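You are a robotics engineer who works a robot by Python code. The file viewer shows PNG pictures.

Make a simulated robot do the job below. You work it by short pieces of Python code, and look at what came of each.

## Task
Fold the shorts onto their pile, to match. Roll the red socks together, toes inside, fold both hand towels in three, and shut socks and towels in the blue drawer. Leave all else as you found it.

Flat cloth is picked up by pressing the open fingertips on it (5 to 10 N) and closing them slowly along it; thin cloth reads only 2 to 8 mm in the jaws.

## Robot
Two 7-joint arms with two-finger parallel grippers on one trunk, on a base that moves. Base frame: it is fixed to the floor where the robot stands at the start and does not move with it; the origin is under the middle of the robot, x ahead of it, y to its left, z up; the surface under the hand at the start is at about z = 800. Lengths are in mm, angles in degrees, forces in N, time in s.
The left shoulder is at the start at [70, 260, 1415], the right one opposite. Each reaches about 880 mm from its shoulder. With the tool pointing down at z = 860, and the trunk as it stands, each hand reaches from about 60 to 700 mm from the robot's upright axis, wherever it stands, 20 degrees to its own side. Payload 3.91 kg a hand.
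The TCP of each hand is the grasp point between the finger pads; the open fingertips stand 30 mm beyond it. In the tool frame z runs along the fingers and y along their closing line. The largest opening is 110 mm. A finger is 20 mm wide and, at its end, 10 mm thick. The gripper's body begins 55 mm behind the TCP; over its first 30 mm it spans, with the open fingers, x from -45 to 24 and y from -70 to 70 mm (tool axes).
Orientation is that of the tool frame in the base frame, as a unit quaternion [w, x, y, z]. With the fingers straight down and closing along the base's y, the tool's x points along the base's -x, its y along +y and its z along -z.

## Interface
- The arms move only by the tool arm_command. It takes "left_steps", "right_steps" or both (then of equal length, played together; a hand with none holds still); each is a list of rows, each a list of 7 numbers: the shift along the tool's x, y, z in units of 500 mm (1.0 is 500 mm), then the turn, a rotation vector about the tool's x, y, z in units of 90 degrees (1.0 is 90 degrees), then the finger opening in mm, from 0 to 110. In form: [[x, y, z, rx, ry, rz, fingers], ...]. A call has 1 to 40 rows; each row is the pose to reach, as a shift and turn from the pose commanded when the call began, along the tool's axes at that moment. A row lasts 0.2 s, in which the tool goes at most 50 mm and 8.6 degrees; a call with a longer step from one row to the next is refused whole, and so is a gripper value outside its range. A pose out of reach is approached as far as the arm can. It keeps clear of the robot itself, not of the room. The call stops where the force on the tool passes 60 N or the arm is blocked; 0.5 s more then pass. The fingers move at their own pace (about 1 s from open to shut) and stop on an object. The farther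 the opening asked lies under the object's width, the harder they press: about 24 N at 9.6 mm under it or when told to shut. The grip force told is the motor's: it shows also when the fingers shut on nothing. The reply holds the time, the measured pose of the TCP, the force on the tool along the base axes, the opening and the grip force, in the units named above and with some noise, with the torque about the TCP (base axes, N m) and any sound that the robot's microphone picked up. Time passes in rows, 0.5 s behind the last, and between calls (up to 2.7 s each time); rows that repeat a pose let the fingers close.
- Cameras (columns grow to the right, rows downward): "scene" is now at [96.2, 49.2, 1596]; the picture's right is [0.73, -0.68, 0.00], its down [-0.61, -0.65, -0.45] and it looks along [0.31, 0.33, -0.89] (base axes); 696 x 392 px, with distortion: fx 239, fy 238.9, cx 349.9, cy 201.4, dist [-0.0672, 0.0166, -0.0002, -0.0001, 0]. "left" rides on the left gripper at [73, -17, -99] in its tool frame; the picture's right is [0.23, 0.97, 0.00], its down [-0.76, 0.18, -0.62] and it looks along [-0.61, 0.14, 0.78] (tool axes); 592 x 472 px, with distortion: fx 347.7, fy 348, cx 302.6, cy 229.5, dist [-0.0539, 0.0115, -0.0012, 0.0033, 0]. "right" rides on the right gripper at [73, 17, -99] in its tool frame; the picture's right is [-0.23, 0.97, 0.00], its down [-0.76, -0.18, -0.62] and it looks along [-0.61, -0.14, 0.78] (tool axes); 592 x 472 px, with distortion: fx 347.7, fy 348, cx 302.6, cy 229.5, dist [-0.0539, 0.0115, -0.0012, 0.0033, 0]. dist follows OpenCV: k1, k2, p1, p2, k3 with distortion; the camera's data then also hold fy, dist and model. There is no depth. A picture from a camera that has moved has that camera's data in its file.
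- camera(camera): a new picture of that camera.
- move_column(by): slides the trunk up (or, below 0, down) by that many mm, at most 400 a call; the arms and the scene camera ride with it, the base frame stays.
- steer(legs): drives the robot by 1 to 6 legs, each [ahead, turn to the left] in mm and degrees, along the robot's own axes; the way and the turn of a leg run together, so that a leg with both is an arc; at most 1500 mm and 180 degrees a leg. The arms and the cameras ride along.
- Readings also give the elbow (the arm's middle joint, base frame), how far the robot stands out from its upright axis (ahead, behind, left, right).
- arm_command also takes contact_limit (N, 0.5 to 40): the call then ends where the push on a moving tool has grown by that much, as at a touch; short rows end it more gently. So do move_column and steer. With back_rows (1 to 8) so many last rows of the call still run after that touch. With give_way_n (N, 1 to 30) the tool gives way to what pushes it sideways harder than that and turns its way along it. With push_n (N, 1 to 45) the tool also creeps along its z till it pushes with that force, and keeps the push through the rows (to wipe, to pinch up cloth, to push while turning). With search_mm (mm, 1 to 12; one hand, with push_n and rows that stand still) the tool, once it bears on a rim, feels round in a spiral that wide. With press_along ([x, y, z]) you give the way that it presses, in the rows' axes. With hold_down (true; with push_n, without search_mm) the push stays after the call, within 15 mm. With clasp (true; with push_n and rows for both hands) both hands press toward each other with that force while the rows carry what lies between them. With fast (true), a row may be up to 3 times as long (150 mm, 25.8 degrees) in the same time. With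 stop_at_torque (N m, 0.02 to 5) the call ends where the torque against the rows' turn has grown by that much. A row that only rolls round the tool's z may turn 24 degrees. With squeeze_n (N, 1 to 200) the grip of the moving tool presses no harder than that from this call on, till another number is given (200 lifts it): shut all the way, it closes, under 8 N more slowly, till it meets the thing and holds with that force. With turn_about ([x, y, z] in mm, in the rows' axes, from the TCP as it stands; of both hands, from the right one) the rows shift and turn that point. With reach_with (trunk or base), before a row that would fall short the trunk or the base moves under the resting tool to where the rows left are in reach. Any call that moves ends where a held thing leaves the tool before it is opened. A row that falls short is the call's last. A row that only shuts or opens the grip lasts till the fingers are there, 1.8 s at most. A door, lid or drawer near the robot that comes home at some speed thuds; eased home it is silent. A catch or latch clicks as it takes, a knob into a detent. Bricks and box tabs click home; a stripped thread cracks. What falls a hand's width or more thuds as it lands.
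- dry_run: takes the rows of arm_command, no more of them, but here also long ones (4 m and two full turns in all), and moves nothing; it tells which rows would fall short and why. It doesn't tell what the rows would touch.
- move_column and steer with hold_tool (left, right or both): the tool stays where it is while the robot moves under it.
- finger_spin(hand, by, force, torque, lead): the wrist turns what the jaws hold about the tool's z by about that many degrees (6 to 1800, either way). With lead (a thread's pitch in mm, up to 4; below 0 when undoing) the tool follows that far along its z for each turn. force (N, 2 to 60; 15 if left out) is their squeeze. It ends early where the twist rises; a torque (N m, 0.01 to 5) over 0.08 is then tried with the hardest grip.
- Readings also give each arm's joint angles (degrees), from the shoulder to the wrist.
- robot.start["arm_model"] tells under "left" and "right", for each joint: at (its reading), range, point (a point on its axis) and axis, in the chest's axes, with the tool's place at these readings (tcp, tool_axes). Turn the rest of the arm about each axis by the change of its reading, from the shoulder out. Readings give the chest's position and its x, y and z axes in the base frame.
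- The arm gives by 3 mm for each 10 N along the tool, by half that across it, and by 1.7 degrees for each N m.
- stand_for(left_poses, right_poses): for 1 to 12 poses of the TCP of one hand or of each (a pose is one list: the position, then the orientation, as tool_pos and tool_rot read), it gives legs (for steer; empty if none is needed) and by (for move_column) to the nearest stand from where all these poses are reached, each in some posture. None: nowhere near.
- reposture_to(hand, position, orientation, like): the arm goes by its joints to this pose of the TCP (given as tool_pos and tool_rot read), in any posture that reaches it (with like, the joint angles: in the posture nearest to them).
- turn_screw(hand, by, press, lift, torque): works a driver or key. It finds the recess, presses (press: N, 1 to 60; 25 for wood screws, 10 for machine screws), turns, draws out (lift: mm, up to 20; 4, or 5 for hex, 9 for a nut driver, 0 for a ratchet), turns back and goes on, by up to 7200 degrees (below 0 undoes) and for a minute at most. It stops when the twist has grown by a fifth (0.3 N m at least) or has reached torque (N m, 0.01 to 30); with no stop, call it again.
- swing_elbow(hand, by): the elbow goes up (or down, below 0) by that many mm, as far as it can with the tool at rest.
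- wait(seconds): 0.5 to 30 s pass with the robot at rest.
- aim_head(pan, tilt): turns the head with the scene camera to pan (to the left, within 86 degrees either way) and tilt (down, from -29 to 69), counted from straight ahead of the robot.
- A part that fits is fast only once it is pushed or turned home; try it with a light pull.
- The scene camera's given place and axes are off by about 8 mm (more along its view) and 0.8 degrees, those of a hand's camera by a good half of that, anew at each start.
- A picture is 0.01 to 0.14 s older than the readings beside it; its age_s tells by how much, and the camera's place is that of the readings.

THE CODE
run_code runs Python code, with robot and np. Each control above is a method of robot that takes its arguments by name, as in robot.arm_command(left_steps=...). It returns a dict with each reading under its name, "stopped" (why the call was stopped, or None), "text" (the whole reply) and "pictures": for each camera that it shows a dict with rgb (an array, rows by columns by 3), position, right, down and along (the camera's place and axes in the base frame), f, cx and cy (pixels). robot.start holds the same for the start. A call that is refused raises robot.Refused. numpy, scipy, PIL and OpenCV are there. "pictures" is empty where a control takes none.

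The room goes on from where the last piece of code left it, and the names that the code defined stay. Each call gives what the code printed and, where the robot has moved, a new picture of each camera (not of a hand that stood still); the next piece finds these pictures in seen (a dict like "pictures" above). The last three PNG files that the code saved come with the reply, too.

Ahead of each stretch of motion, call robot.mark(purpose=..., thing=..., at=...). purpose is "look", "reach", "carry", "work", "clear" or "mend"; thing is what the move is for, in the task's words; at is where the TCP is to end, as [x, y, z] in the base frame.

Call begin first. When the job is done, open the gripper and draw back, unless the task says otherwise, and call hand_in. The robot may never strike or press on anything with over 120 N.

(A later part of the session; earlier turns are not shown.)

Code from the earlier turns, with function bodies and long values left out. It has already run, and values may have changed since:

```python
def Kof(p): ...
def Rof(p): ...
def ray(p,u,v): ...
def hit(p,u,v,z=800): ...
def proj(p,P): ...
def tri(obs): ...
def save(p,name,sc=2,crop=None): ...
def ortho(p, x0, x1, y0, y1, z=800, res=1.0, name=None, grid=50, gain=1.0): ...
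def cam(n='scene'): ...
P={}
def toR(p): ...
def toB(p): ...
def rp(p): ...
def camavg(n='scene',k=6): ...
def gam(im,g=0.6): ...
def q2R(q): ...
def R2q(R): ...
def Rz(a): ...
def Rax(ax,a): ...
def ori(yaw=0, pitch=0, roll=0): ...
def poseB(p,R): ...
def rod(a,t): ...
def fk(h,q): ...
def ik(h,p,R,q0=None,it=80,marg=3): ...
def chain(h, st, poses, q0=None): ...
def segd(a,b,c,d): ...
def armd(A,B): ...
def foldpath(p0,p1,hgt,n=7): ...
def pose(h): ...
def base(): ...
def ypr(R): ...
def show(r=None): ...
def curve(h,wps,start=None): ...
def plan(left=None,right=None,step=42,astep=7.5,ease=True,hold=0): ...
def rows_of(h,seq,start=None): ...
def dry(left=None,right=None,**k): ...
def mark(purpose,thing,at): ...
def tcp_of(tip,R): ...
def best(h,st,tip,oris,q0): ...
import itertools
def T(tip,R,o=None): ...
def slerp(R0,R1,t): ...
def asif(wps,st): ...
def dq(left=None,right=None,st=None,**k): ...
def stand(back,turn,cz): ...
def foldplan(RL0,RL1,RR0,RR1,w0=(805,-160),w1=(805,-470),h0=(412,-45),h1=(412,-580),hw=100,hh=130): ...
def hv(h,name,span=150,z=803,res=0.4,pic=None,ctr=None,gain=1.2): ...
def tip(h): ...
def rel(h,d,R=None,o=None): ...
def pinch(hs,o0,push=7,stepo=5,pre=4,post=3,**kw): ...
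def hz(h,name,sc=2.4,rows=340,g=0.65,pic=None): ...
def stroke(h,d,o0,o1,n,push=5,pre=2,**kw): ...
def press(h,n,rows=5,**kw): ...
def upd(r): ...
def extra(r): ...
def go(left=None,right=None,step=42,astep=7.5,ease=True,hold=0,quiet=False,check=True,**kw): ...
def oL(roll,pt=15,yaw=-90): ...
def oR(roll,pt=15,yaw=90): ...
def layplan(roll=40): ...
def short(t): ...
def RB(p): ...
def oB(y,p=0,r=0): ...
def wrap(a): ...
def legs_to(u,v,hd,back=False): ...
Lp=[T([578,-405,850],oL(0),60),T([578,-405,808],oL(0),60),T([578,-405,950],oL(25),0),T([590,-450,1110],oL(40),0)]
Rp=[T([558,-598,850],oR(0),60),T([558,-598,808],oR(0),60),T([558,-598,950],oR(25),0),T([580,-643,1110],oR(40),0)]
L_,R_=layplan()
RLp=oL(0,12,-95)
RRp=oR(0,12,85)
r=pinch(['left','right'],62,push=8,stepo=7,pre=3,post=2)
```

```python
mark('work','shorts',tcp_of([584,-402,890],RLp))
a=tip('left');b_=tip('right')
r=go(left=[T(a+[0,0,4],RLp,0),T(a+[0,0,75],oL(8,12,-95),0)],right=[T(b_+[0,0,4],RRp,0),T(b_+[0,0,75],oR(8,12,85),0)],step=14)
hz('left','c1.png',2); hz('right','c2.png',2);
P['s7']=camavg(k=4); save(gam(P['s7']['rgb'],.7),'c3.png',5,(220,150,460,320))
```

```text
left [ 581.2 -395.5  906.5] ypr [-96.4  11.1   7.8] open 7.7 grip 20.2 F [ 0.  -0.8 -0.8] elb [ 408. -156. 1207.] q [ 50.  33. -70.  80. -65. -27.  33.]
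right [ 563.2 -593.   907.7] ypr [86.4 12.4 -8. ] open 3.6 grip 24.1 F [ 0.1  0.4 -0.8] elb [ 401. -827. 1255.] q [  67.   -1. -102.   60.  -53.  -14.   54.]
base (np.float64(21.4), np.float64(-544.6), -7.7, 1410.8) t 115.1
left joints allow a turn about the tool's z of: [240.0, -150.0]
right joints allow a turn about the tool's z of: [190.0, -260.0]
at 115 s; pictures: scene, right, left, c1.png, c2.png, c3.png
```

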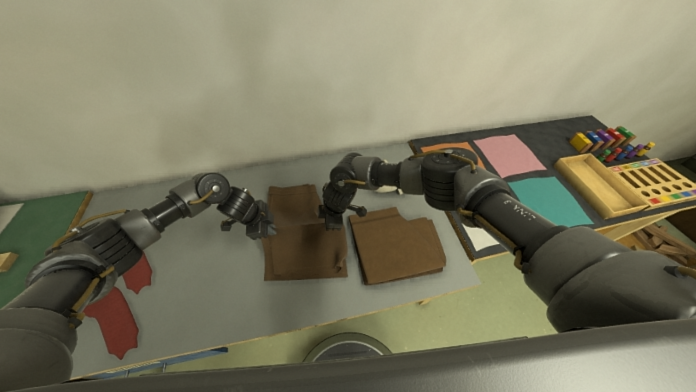

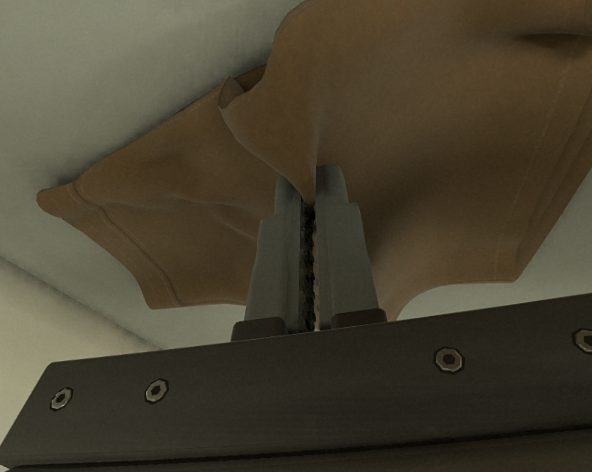

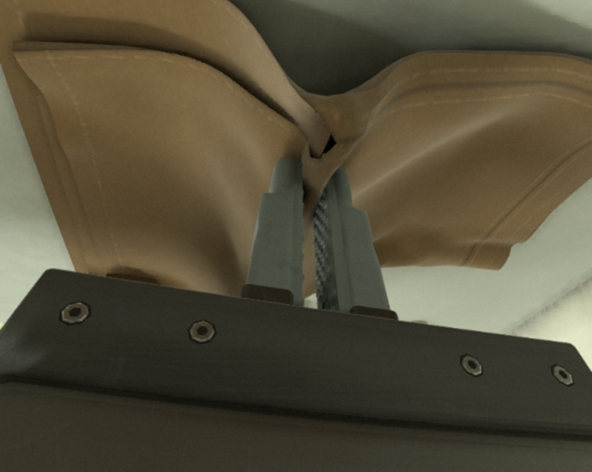

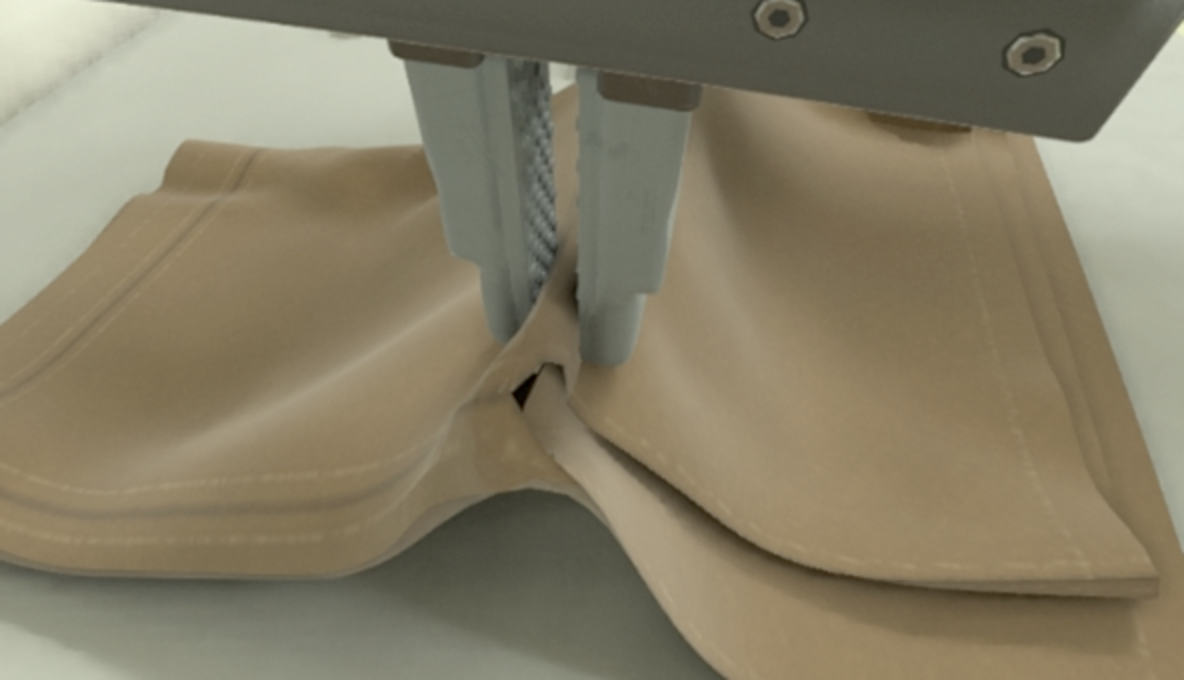

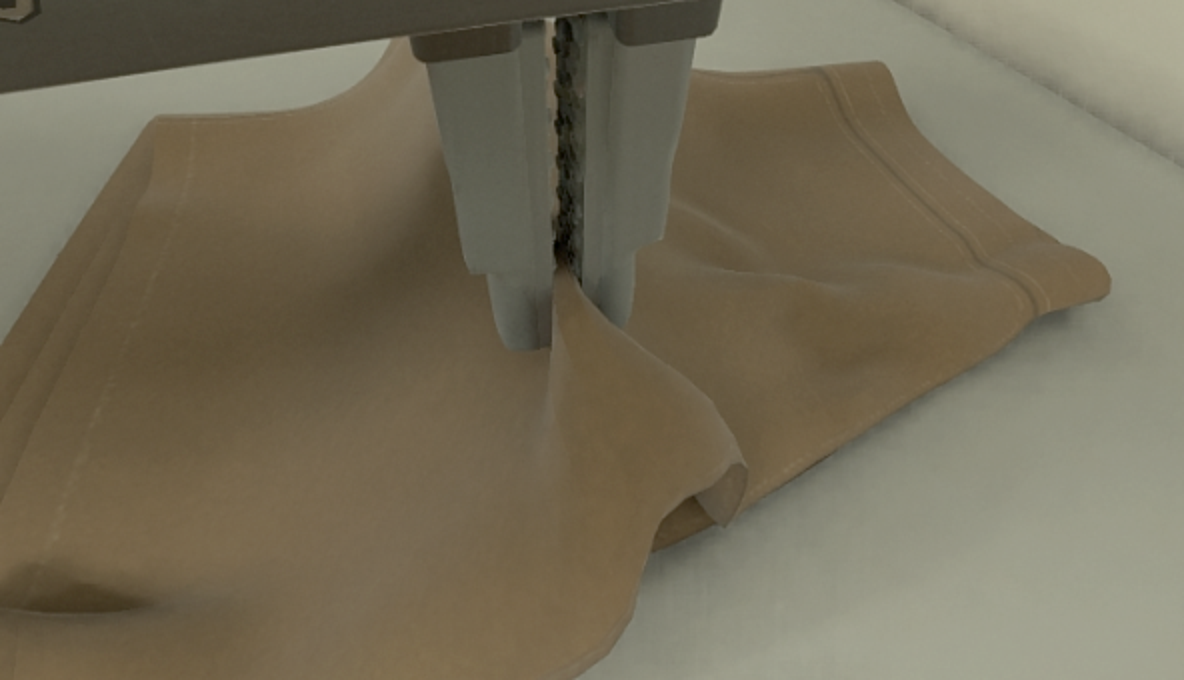

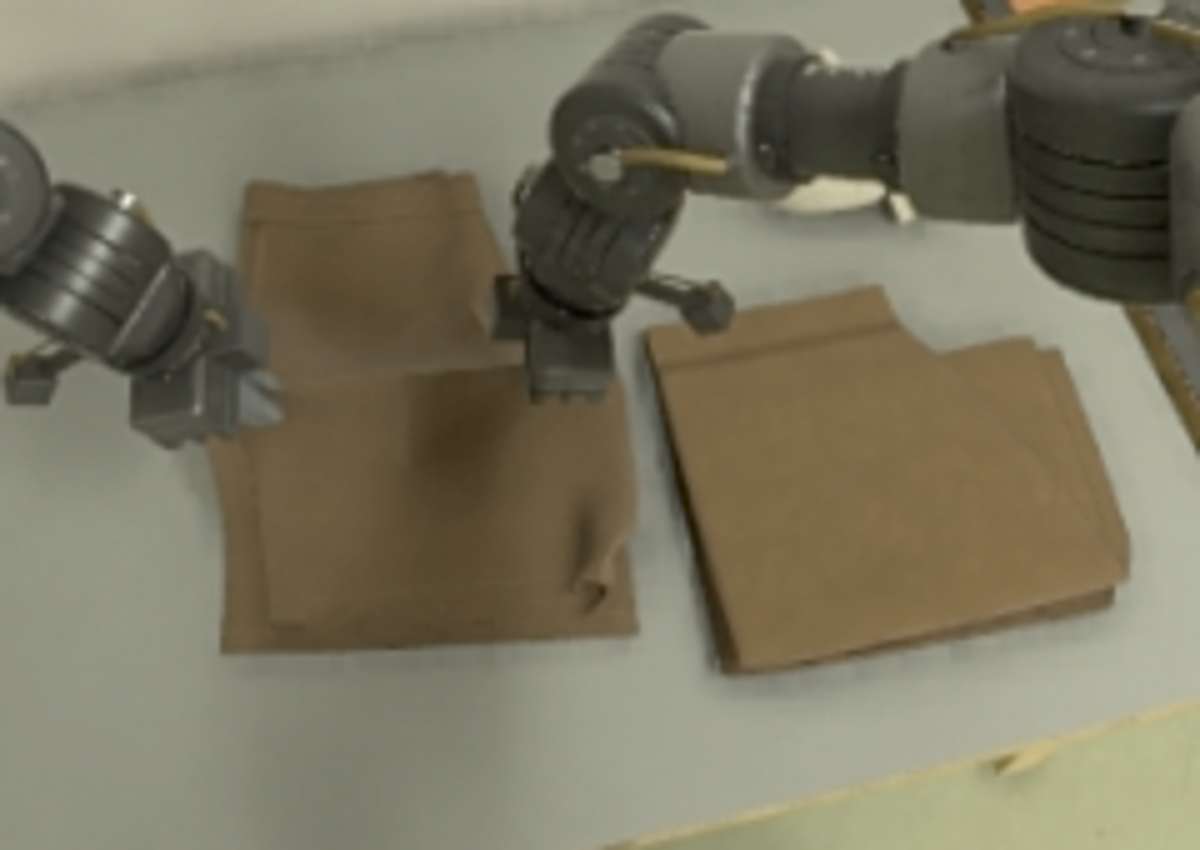

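```python
ortho(rp(P['s7']),330,900,-750,-280,z=803,res=0.6,name='o1.png',grid=50,gain=1.5)
p=rp(camavg('right',4)); ortho(p,400,860,-700,-400,z=803,res=0.5,name='o2.png',grid=20,gain=1.8); print(p['position'])
```

```text
[ 526.8 -683.5  985.1]
at 115 s; pictures: o1.png, o2.png
```

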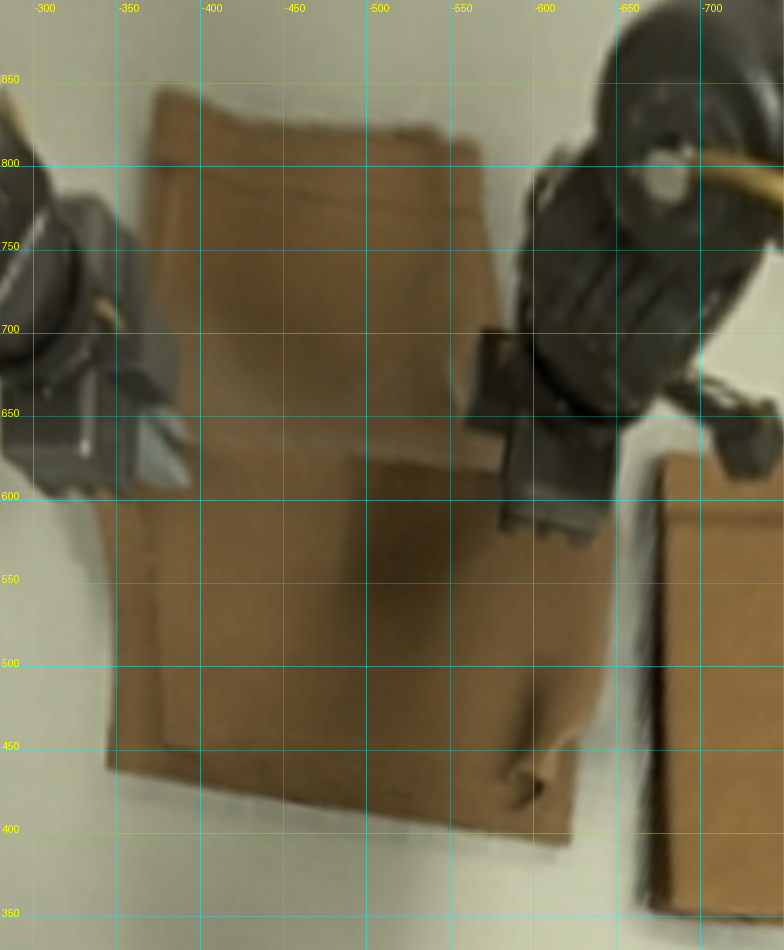

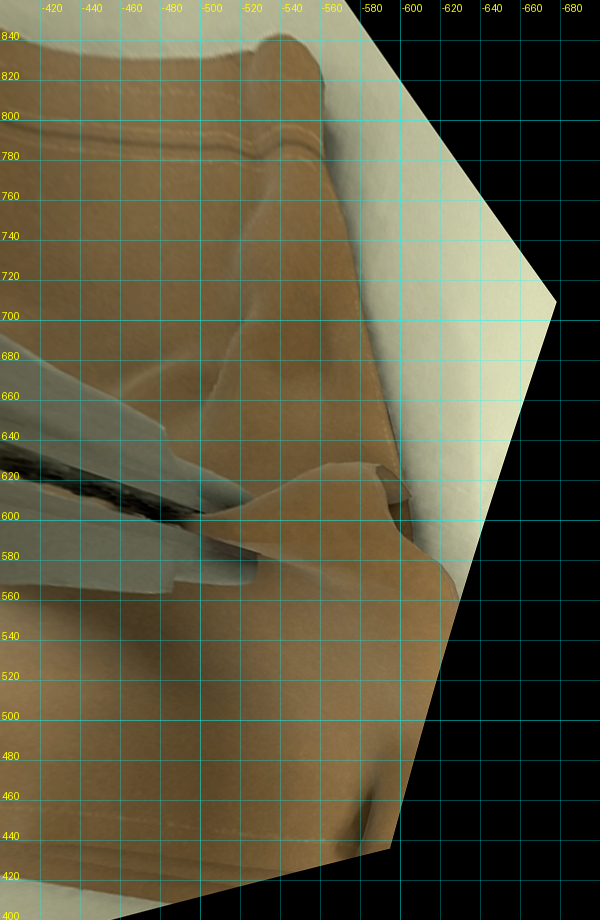

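```python
r=go(left=[T([584,-402,975],oL(22,12,-95),0)],right=[T([567,-587,975],oR(22,12,85),0)],step=22)
hz('left','c1.png',2); hz('right','c2.png',2);
P['s7']=camavg(k=4); save(gam(P['s7']['rgb'],.7),'c3.png',5,(220,140,460,310))
```

```text
left [ 573.4 -395.2 1002.5] ypr [-99.4   9.6  22.2] open 7.6 grip 20.0 F [-0.3 -0.5 -1. ] elb [ 402. -113. 1236.] q [ 53.  41. -67. 105. -70. -39.  46.]
right [ 555.2 -593.3 1002. ] ypr [ 90.   13.1 -22.4] open 3.6 grip 23.9 F [ 0.2  0.1 -1.5] elb [ 411. -880. 1294.] q [ 73.   7. -98.  88. -57. -33.  66.]
base (np.float64(21.4), np.float64(-544.6), -7.7, 1410.8) t 117.1
left joints allow a turn about the tool's z of: [230.0, -130.0]
right joints allow a turn about the tool's z of: [170.0, -270.0]
at 118 s; pictures: scene, right, left, c1.png, c2.png, c3.png
```

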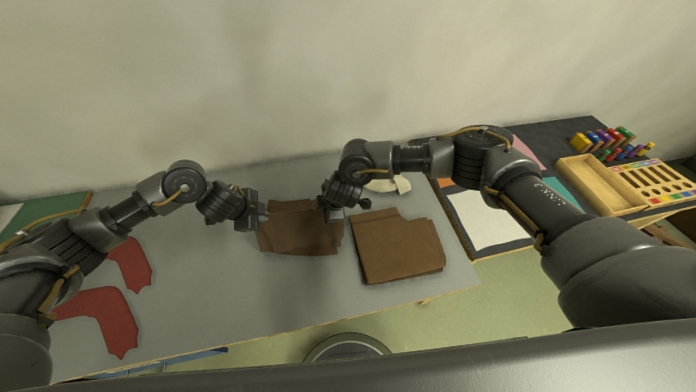

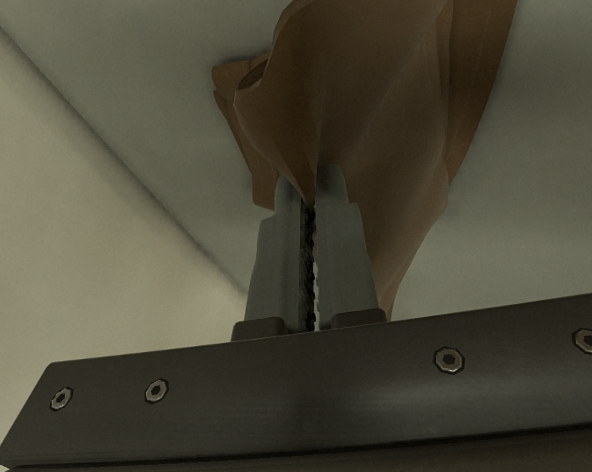

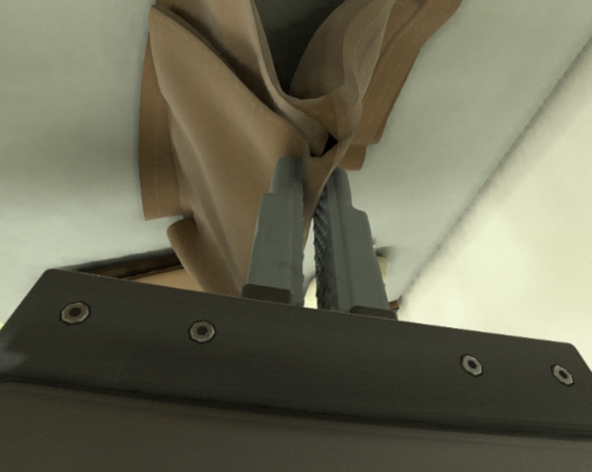

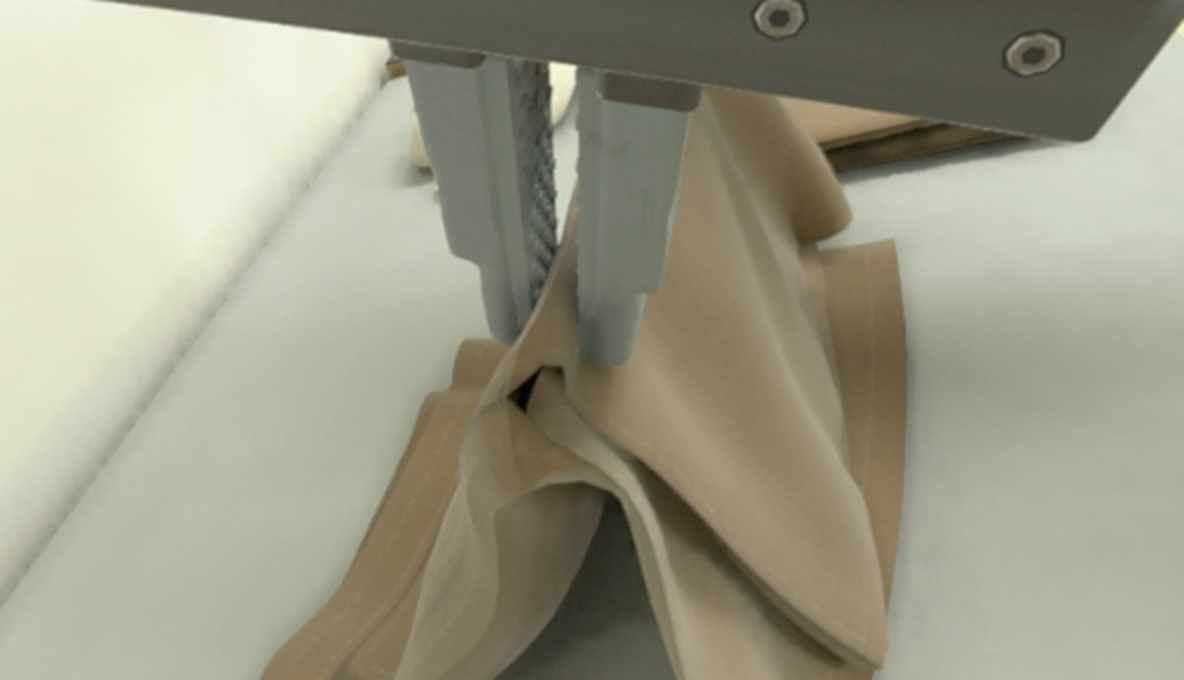

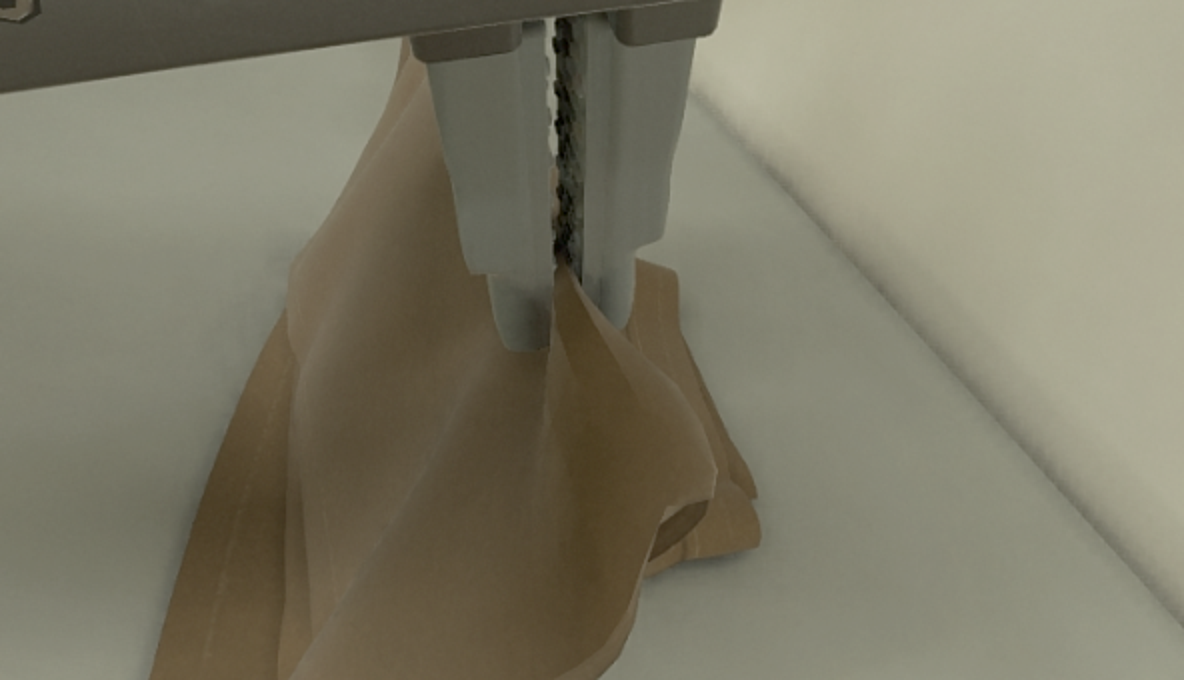

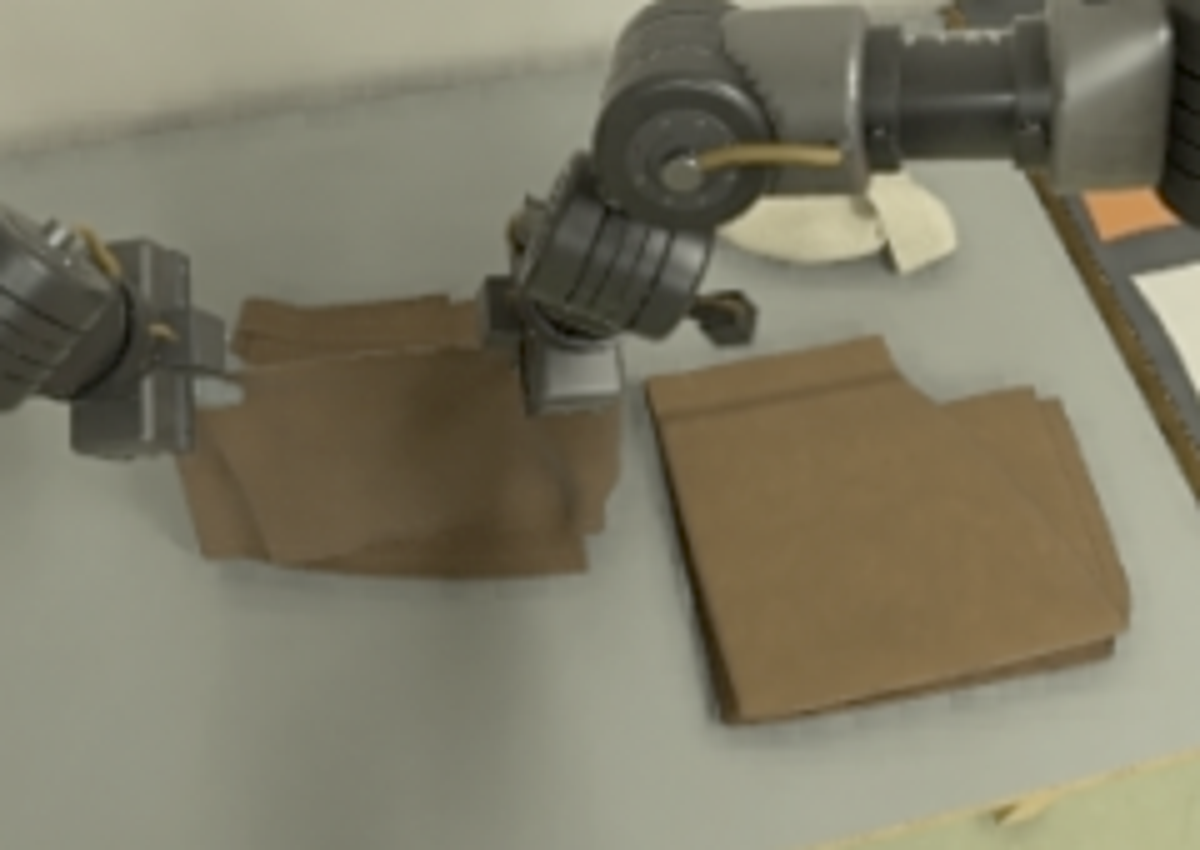

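```python
ortho(rp(P['s7']),400,850,-750,-280,z=803,res=0.6,name='o1.png',grid=50,gain=1.5)
p=rp(camavg('left',4)); ortho(p,420,820,-720,-330,z=803,res=0.5,name='o2.png',grid=20,gain=1.3); print(p['position'])
p=rp(camavg('right',4)); ortho(p,420,820,-720,-330,z=803,res=0.5,name='o3.png',grid=20,gain=1.8); print(p['position'])
```

```text
[ 534.6 -301.1 1073.7]
[ 501.9 -684.  1067.6]
at 118 s; pictures: o1.png, o2.png, o3.png
```

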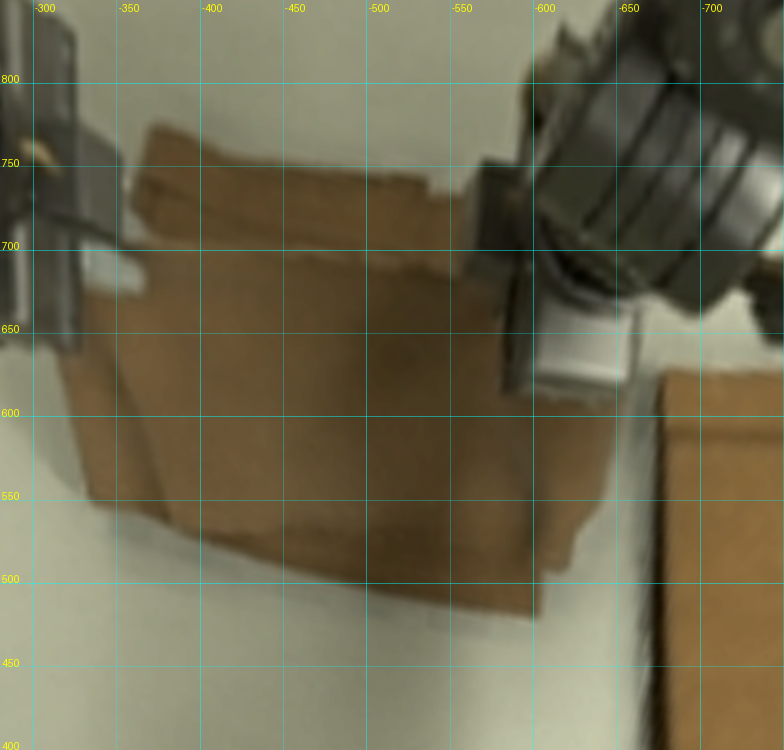

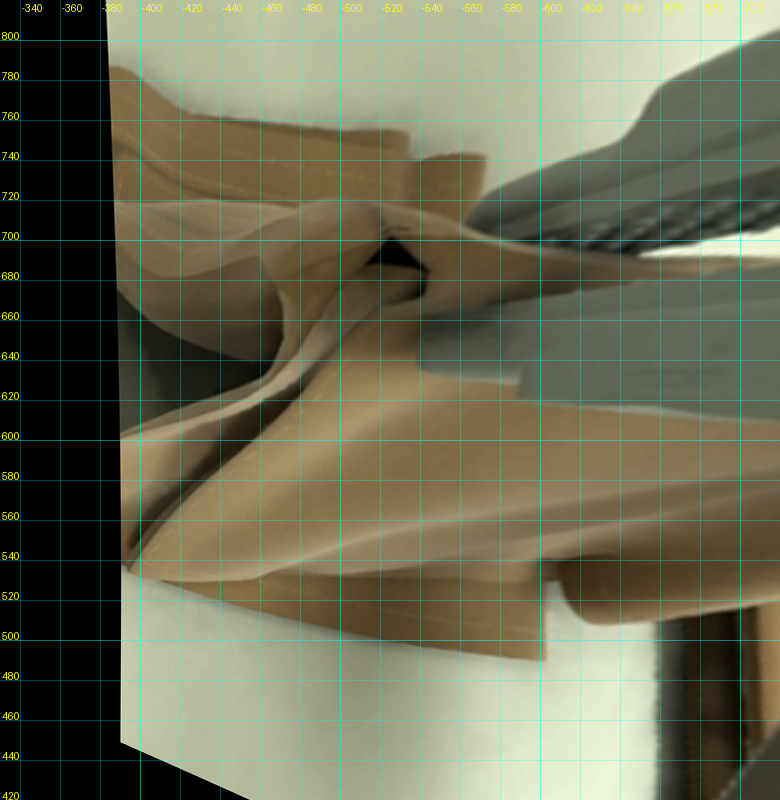

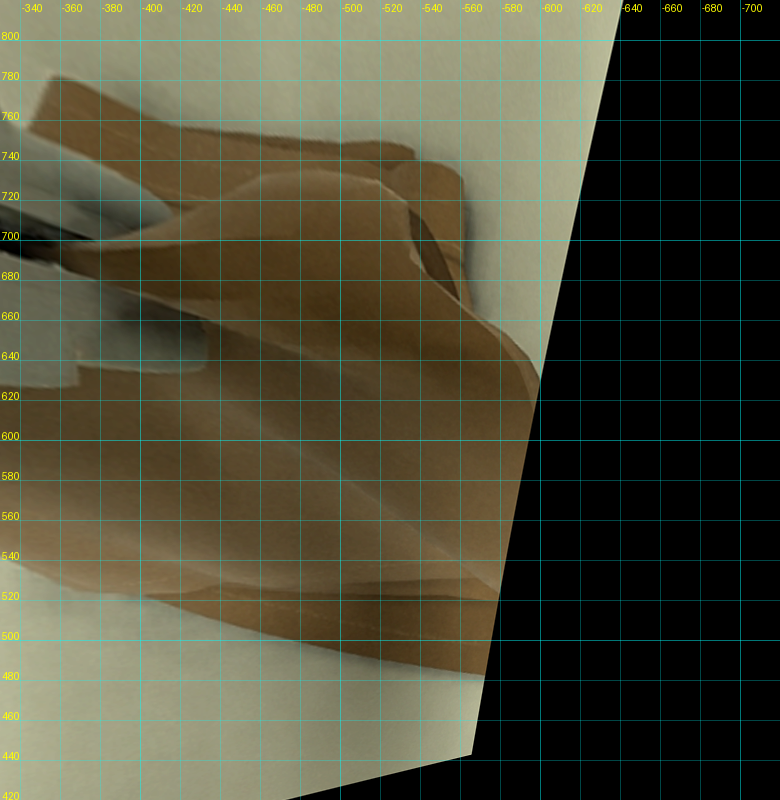

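```python
mark('mend','shorts',tcp_of([567,-575,915],RRp))
r=go(right=[T([567,-585,958],oR(10,12,85),0),T([567,-583,945],oR(0,12,85),74)],step=10,astep=5)
hz('left','c1.png',2); hz('right','c2.png',2);
P['s7']=camavg(k=4); save(gam(P['s7']['rgb'],.7),'c3.png',5,(220,140,460,310))
```

```text
left [ 572.8 -395.2 1001.9] ypr [-99.4   9.5  22.5] open 7.5 grip 20.2 F [ 0.4  0.2 -1.5] elb [ 401. -112. 1235.] q [ 52.  41. -67. 105. -69. -40.  46.]
right [ 566.6 -589.   974.1] ypr [85.1 12.1 -0.2] open 74.2 grip 0.0 F [-0.4  0.2 -0.5] elb [ 416. -819. 1295.] q [ 73.  -3. -96.  59. -66.  -6.  56.]
base (np.float64(21.4), np.float64(-544.6), -7.7, 1410.8) t 119.6
right joints allow a turn about the tool's z of: [130.0, -260.0]
at 121 s; pictures: scene, right, c1.png, c2.png, c3.png
```

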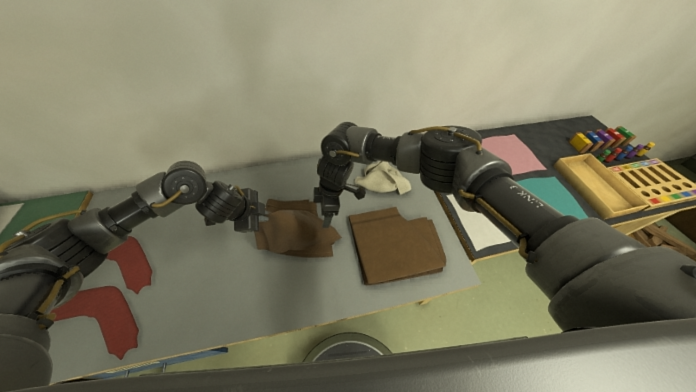

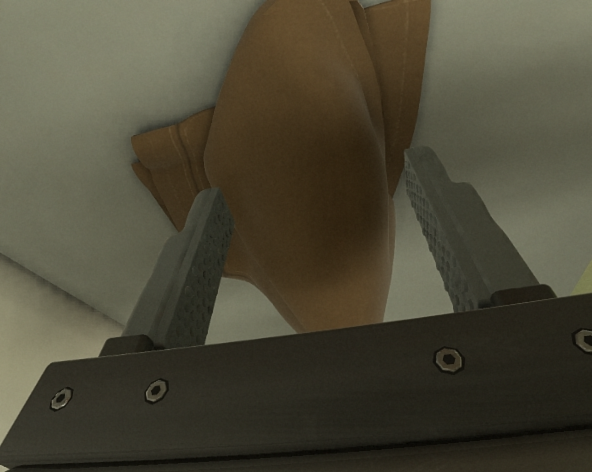

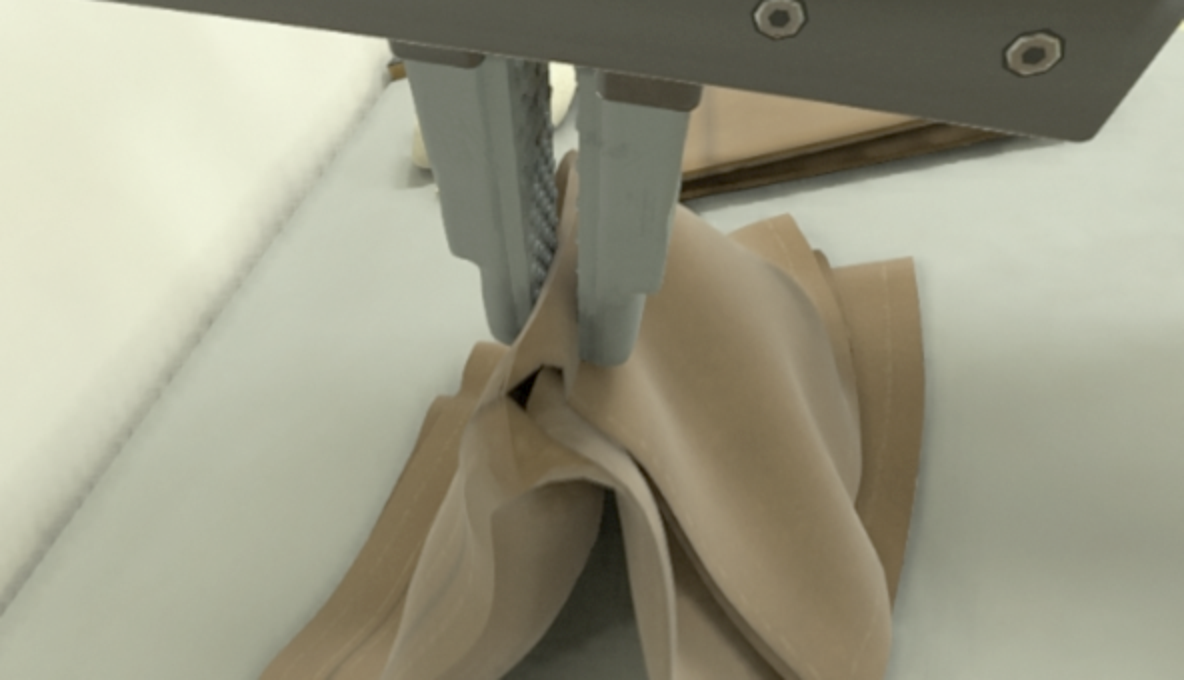

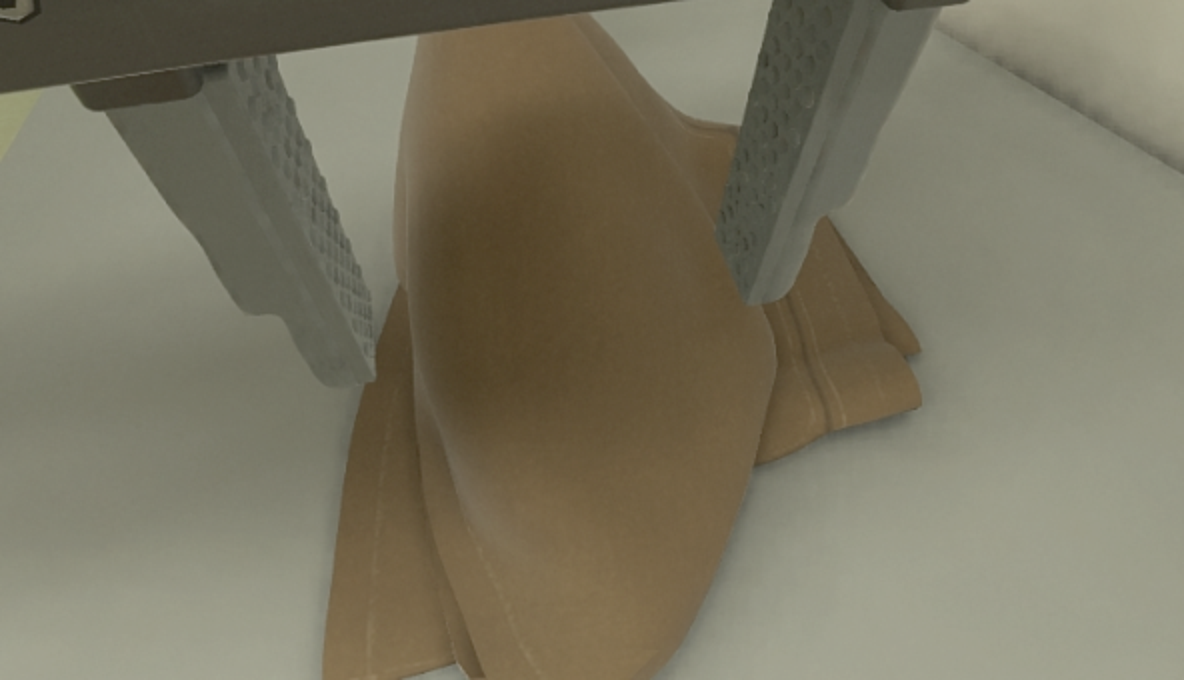

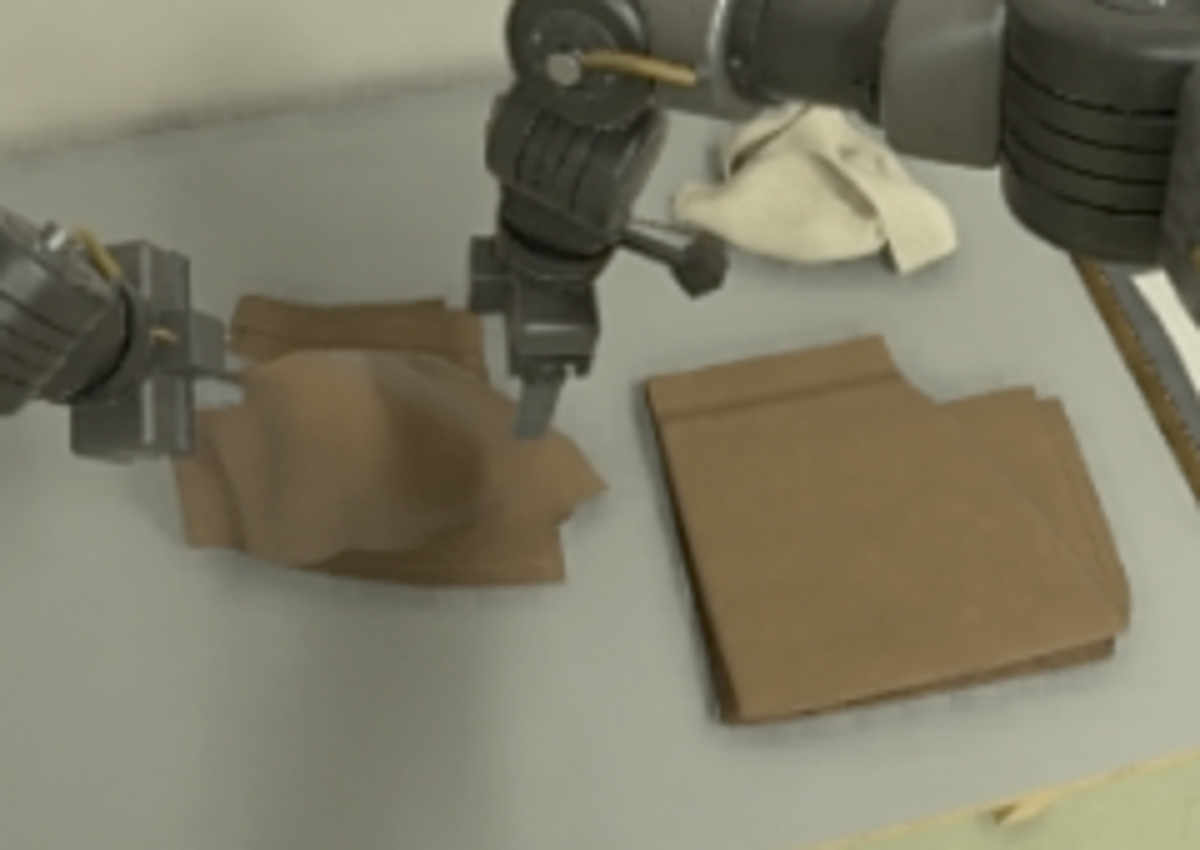

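```python
zl=[(560,1290,60),(545,1255,60),(455,1170,55),(368,1080,45),(440,1050,40),(520,995,32),(572,920,22),(590,850,15)]
def zplan(vl=-698,vr=-826,pt=20,z=zl): return [T([u,vl,h],oL(r,pt),0) for u,h,r in z],[T([u,vr,h],oR(r,pt),0) for u,h,r in z]
for u0,v0,hd,cz in itertools.product((-30,50),(-600,-720),(0,-15),(1425,1350)):
    L_,R_=zplan(); st=(u0,v0,hd,cz)
    print(st,short(dq(left=L_,right=R_,st=st)))
print()
for u0,v0,hd,cz in itertools.product((150,190),(-520,-480),(0,10),(1411,1340)):
    st=(u0,v0,hd,cz)
    print(st,short(dq(left=[T([742,-385,850],oL(0,20),60),T([742,-385,808],oL(0,20),60),T([700,-385,1000],oL(35,20),0),T([640,-385,1280],oL(60,20),0)],right=[T([732,-512,850],oR(0,20),60),T([732,-512,808],oR(0,20),60),T([690,-512,1000],oR(35,20),0),T([640,-512,1280],oR(60,20),0)],st=st)))
```

```text
(-30, -600, 0, 1425) left hand : row 18, 19, 20 (row 18: joint 2, 5 at its end (1 is at the shoulder); short by 12.0 mm and 0.0 degrees; the last pose is in reach with the trunk moved by -400.0 mm) | right hand : row 18, 19, 20 (row 18: joint 4 at its
(-30, -600, 0, 1350) left hand : row 20, 21 (row 20: BODY; short by 41.0 mm and 3.0 degrees; the last pose is in reach with the trunk moved by -350.0 mm) | right hand : row 18, 19, 20, 21, 22 (row 18: joint 4 at its end (1 is at the shoulder); short b
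(-30, -600, -15, 1425) left hand : row 15, 16, 17, 18, 19 (row 15: BODY; short by 21.0 mm and 1.0 degrees) /27
(-30, -600, -15, 1350) left hand : row 18, 19, 20, 21 (row 18: BODY; short by 40.0 mm and 3.0 degrees) /29
(-30, -720, 0, 1425) left hand : row 16, 17, 18, 19 (row 16: BODY; short by 26.0 mm and 2.0 degrees; the last pose is in reach with the trunk moved by -100.0 mm) | right hand : row 16, 18 (row 16: joint 3 at its end (1 is at the shoulder); short by 25
(-30, -720, 0, 1350) left hand : row 18, 19, 20 (row 18: BODY; short by 14.0 mm and 1.0 degrees; the last pose is in reach with the trunk moved by -50.0 mm) | right hand : row 17, 18, 19, 20, 21 (row 17: joint 3, 4 at its end (1 is at the shoulder); s
(-30, -720, -15, 1425) left hand : row 13, 14, 15, 16, 17, 18, 19, 20 (row 13: joint 3, 4, 5 at its end (1 is at the shoulder); short by 6.0 mm and 0.0 degrees) /27
(-30, -720, -15, 1350) left hand : row 15, 16, 17, 18, 19, 20, 21 (row 15: joint 3, 4 at its end (1 is at the shoulder); short by 41.0 mm and 2.0 degrees) /28
(50, -600, 0, 1425) left hand : row 14, 15, 16, 17, 18, 19, 20, 21, 22 (row 14: BODY; short by 11.0 mm and 0.0 degrees; the last pose is in reach with the trunk moved by -500.0 mm) | right hand : row 13, 14, 15, 16, 17, 18, 19, 20, 21, 22 (row 13: jo
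(50, -600, 0, 1350) left hand : row 16, 17, 18, 19, 20, 21, 22, 23 (row 16: BODY; short by 9.0 mm and 0.0 degrees; the last pose is in reach with the trunk moved by -400.0 mm) | right hand : row 14, 15, 16, 17, 18, 19, 20, 21, 22, 23, 24, 25 (row 14:
(50, -600, -15, 1425) left hand : row 12, 13, 14, 15, 16, 17, 18, 19, 20, 21 (row 12: BODY; short by 11.0 mm and 1.0 degrees) | right hand : row 15, 16, 17, 18 (row 15: joint 4 at its end (1 is at the shoulder); short by 5.0 mm and 0.0 degrees) /27
(50, -600, -15, 1350) left hand : row 15, 16, 17, 18, 19, 20, 21, 22 (row 15: BODY; short by 31.0 mm and 1.0 degrees) | right hand : row 16, 17, 18, 19, 20, 21 (row 16: joint 4 at its end (1 is at the shoulder); short by 17.0 mm and 1.0 degrees) /29
(50, -720, 0, 1425) left hand : row 13, 14, 15, 16, 17, 18, 19, 20, 21 (row 13: BODY; short by 19.0 mm and 0.0 degrees) | right hand : row 12, 13, 14, 15, 16, 17, 18, 19, 20 (row 12: joint 4 at its end (1 is at the shoulder); short by 19.0 mm and 3.0
(50, -720, 0, 1350) left hand : row 15, 16, 17, 18, 19, 20, 21, 22, 23 (row 15: BODY; short by 18.0 mm and 1.0 degrees) | right hand : row 14, 15, 16, 17, 18, 19, 20, 21, 22, 23 (row 14: joint 4 at its end (1 is at the shoulder); short by 31.0 mm and
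(50, -720, -15, 1425) left hand : row 9, 10, 11, 12, 13, 14, 15, 16, 17, 18, 19, 20, 21 (row 9: joint 4 at its end (1 is at the shoulder); short by 6.0 mm and 1.0 degrees) | right hand : row 15, 16, 17, 18, 19 (row 15: BODY; short by 20.0 mm and 1.0 de
(50, -720, -15, 1350) left hand : row 11, 12, 13, 14, 15, 16, 17, 18, 19, 20, 21, 22, 23, 24 (row 11: joint 4 at its end (1 is at the shoulder); short by 12.0 mm and 3.0 degrees) | right hand : row 16, 17, 18, 19, 20 (row 16: joint 4 at its end (1 is a

(150, -520, 0, 1411) left hand : row 17, 18, 19 (row 17: joint 4 at its end (1 is at the shoulder); short by 6.0 mm and 1.0 degrees; the last pose is in reach with the trunk moved by -200.0 mm) /19
(150, -520, 0, 1340) left hand : row 16, 17, 18 (row 16: joint 3, 4 at its end (1 is at the shoulder); short by 26.0 mm and 2.0 degrees; the last pose is in reach with the trunk moved by -100.0 mm) /18
(150, -520, 10, 1411) left hand : row 8 (row 8: joint 3 at its end (1 is at the shoulder); short by 13.0 mm and 0.0 degrees) | right hand : row 20, 21 (row 20: BODY; short by 13.0 mm and 1.0 degrees; the last pose is in reach with the trunk moved by -1
(150, -520, 10, 1340) right hand : row 18, 19, 20 (row 18: BODY; short by 4.0 mm and 0.0 degrees; the last pose is in reach with the trunk moved by -50.0 mm) /20
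(150, -480, 0, 1411) left hand : row 18, 19 (row 18: joint 3, 4 at its end (1 is at the shoulder); short by 28.0 mm and 2.0 degrees; the last pose is in reach with the trunk moved by -150.0 mm) /19
(150, -480, 0, 1340) left hand : row 17, 18, 19 (row 17: joint 3, 4 at its end (1 is at the shoulder); short by 5.0 mm and 1.0 degrees; the last pose is in reach with the trunk moved by -100.0 mm) /19
(150, -480, 10, 1411) left hand : row 8 (row 8: joint 3 at its end (1 is at the shoulder); short by 6.0 mm and 0.0 degrees) | right hand : row 19, 20, 21 (row 19: joint 3, 4 at its end (1 is at the shoulder); short by 38.0 mm and 3.0 degrees; the last 
(150, -480, 10, 1340) right hand : row 18, 19, 20, 21 (row 18: joint 3, 4 at its end (1 is at the shoulder); short by 21.0 mm and 2.0 degrees; the last pose is in reach with the trunk moved by -100.0 mm) /21
(190, -520, 0, 1411) left hand : row 15, 16, 17, 18 (row 15: joint 4 at its end (1 is at the shoulder); short by 26.0 mm and 2.0 degrees; the last pose is in reach with the trunk moved by -250.0 mm) | right hand : row 18 (row 18: BODY; short by 9.0 mm
(190, -520, 0, 1340) left hand : row 14, 15, 16, 17, 18 (row 14: joint 4 at its end (1 is at the shoulder); short by 25.0 mm and 2.0 degrees; the last pose is in reach with the trunk moved by -150.0 mm) /18
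(190, -520, 10, 1411) left hand : row 19, 20 (row 19: joint 4 at its end (1 is at the shoulder); short by 36.0 mm and 3.0 degrees; the last pose is in reach with the trunk moved by -150.0 mm) | right hand : row 18, 19, 20 (row 18: joint 4 at its end (1
(190, -520, 10, 1340) left hand : row 18, 19, 20 (row 18: joint 3, 4 at its end (1 is at the shoulder); short by 10.0 mm and 1.0 degrees; the last pose is in reach with the trunk moved by -100.0 mm) | right hand : row 16, 17, 18, 19, 20 (row 16: BODY; 
(190, -480, 0, 1411) left hand : row 16, 17, 18, 19 (row 16: joint 3, 4 at its end (1 is at the shoulder); short by 10.0 mm and 1.0 degrees; the last pose is in reach with the trunk moved by -250.0 mm) | right hand : row 17, 18, 19 (row 17: joint 4, 5
(190, -480, 0, 1340) left hand : row 15, 16, 17, 18 (row 15: joint 3, 4 at its end (1 is at the shoulder); short by 41.0 mm and 4.0 degrees; the last pose is in reach with the trunk moved by -150.0 mm) | right hand : row 16, 17, 18 (row 16: BODY; shor
(190, -480, 10, 1411) left hand : row 20, 21 (row 20: joint 3, 4 at its end (1 is at the shoulder); short by 11.0 mm and 1.0 degrees; the last pose is in reach with the trunk moved by -150.0 mm) | right hand : row 17, 18, 19, 20, 21 (row 17: joint 3, 5
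(190, -480, 10, 1340) left hand : row 19, 20 (row 19: joint 3, 4 at its end (1 is at the shoulder); short by 20.0 mm and 2.0 degrees; the last pose is in reach with the trunk moved by -50.0 mm) | right hand : row 16, 17, 18, 19, 20 (row 16: joint 3, 4
at 121 s; pictures: scene
```

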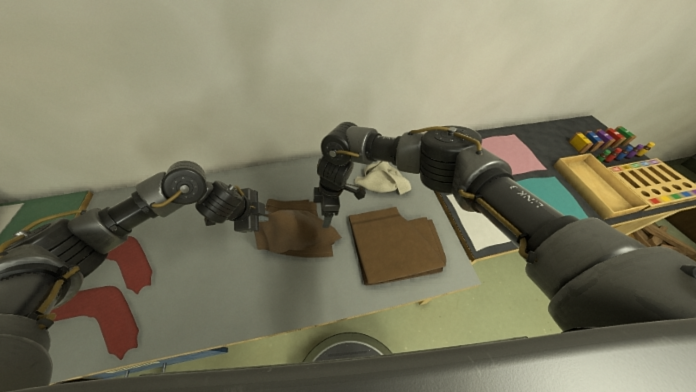

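```python
for st in((-130,-680,-10,1425),(-130,-620,-15,1425),(-180,-700,-5,1425)):
    L_,R_=zplan(z=[(560,1290,65),(545,1255,60),(455,1170,50),(368,1080,35),(440,1050,35),(520,995,35),(572,920,35),(590,850,35)]); print(st,short(dq(left=L_,right=R_,st=st)))
Lw=[T([540,-404,935],oL(18,12,-95),0),T([495,-406,880],oL(10,14,-95),0),T([470,-408,835],oL(5,15,-95),0)]
print(dq(left=Lw))
mark('mend','shorts',Lw[-1][0])
r=go(left=Lw,right=[rel('right',[-5,-25,10]),rel('right',[-15,-60,15]),rel('right',[-25,-90,15],o=62)],step=22)
hz('left','c1.png',2); hz('right','c2.png',2);
P['s7']=camavg(k=4); ortho(rp(P['s7']),300,850,-750,-280,z=806,res=0.6,name='o1.png',grid=50,gain=1.5);
```

```text
(-130, -680, -10, 1425) right hand : row 27, 28 (row 27: STR; short by 6.0 mm and 0.0 degrees; the last pose is in reach with the trunk moved by -150.0 mm) /28
(-130, -620, -15, 1425) right hand : row 27, 28 (row 27: STR; short by 30.0 mm and 0.0 degrees; the last pose is in reach with the trunk moved by -200.0 mm) /28
(-180, -700, -5, 1425) left hand : row 27, 28 (row 27: STR; short by 14.0 mm and 0.0 degrees; the last pose is in reach with the trunk moved by -150.0 mm) | right hand : row 27, 28 (row 27: STR; short by 39.0 mm and 0.0 degrees; the last pose is in re /
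OK /6
left [ 467.9 -400.6  864.6] ypr [-96.3  14.5   5.4] open 7.4 grip 20.1 F [0.9 0.3 1. ] elb [ 355. -119. 1172.] q [ 39.  38. -72.  96. -58. -32.  37.]
right [ 541.4 -679.3  989.2] ypr [85.  12.   0.1] open 61.7 grip 0.0 F [-0.2  0.1  0.2] elb [ 402. -920. 1298.] q [ 73.  13. -93.  78. -69.  -9.  59.]
base (np.float64(21.4), np.float64(-544.6), -7.7, 1410.7) t 123.1
left joints allow a turn about the tool's z of: [240.0, -150.0]
right joints allow a turn about the tool's z of: [120.0, -260.0]
at 125 s; pictures: scene, right, left, c1.png, c2.png, o1.png
```

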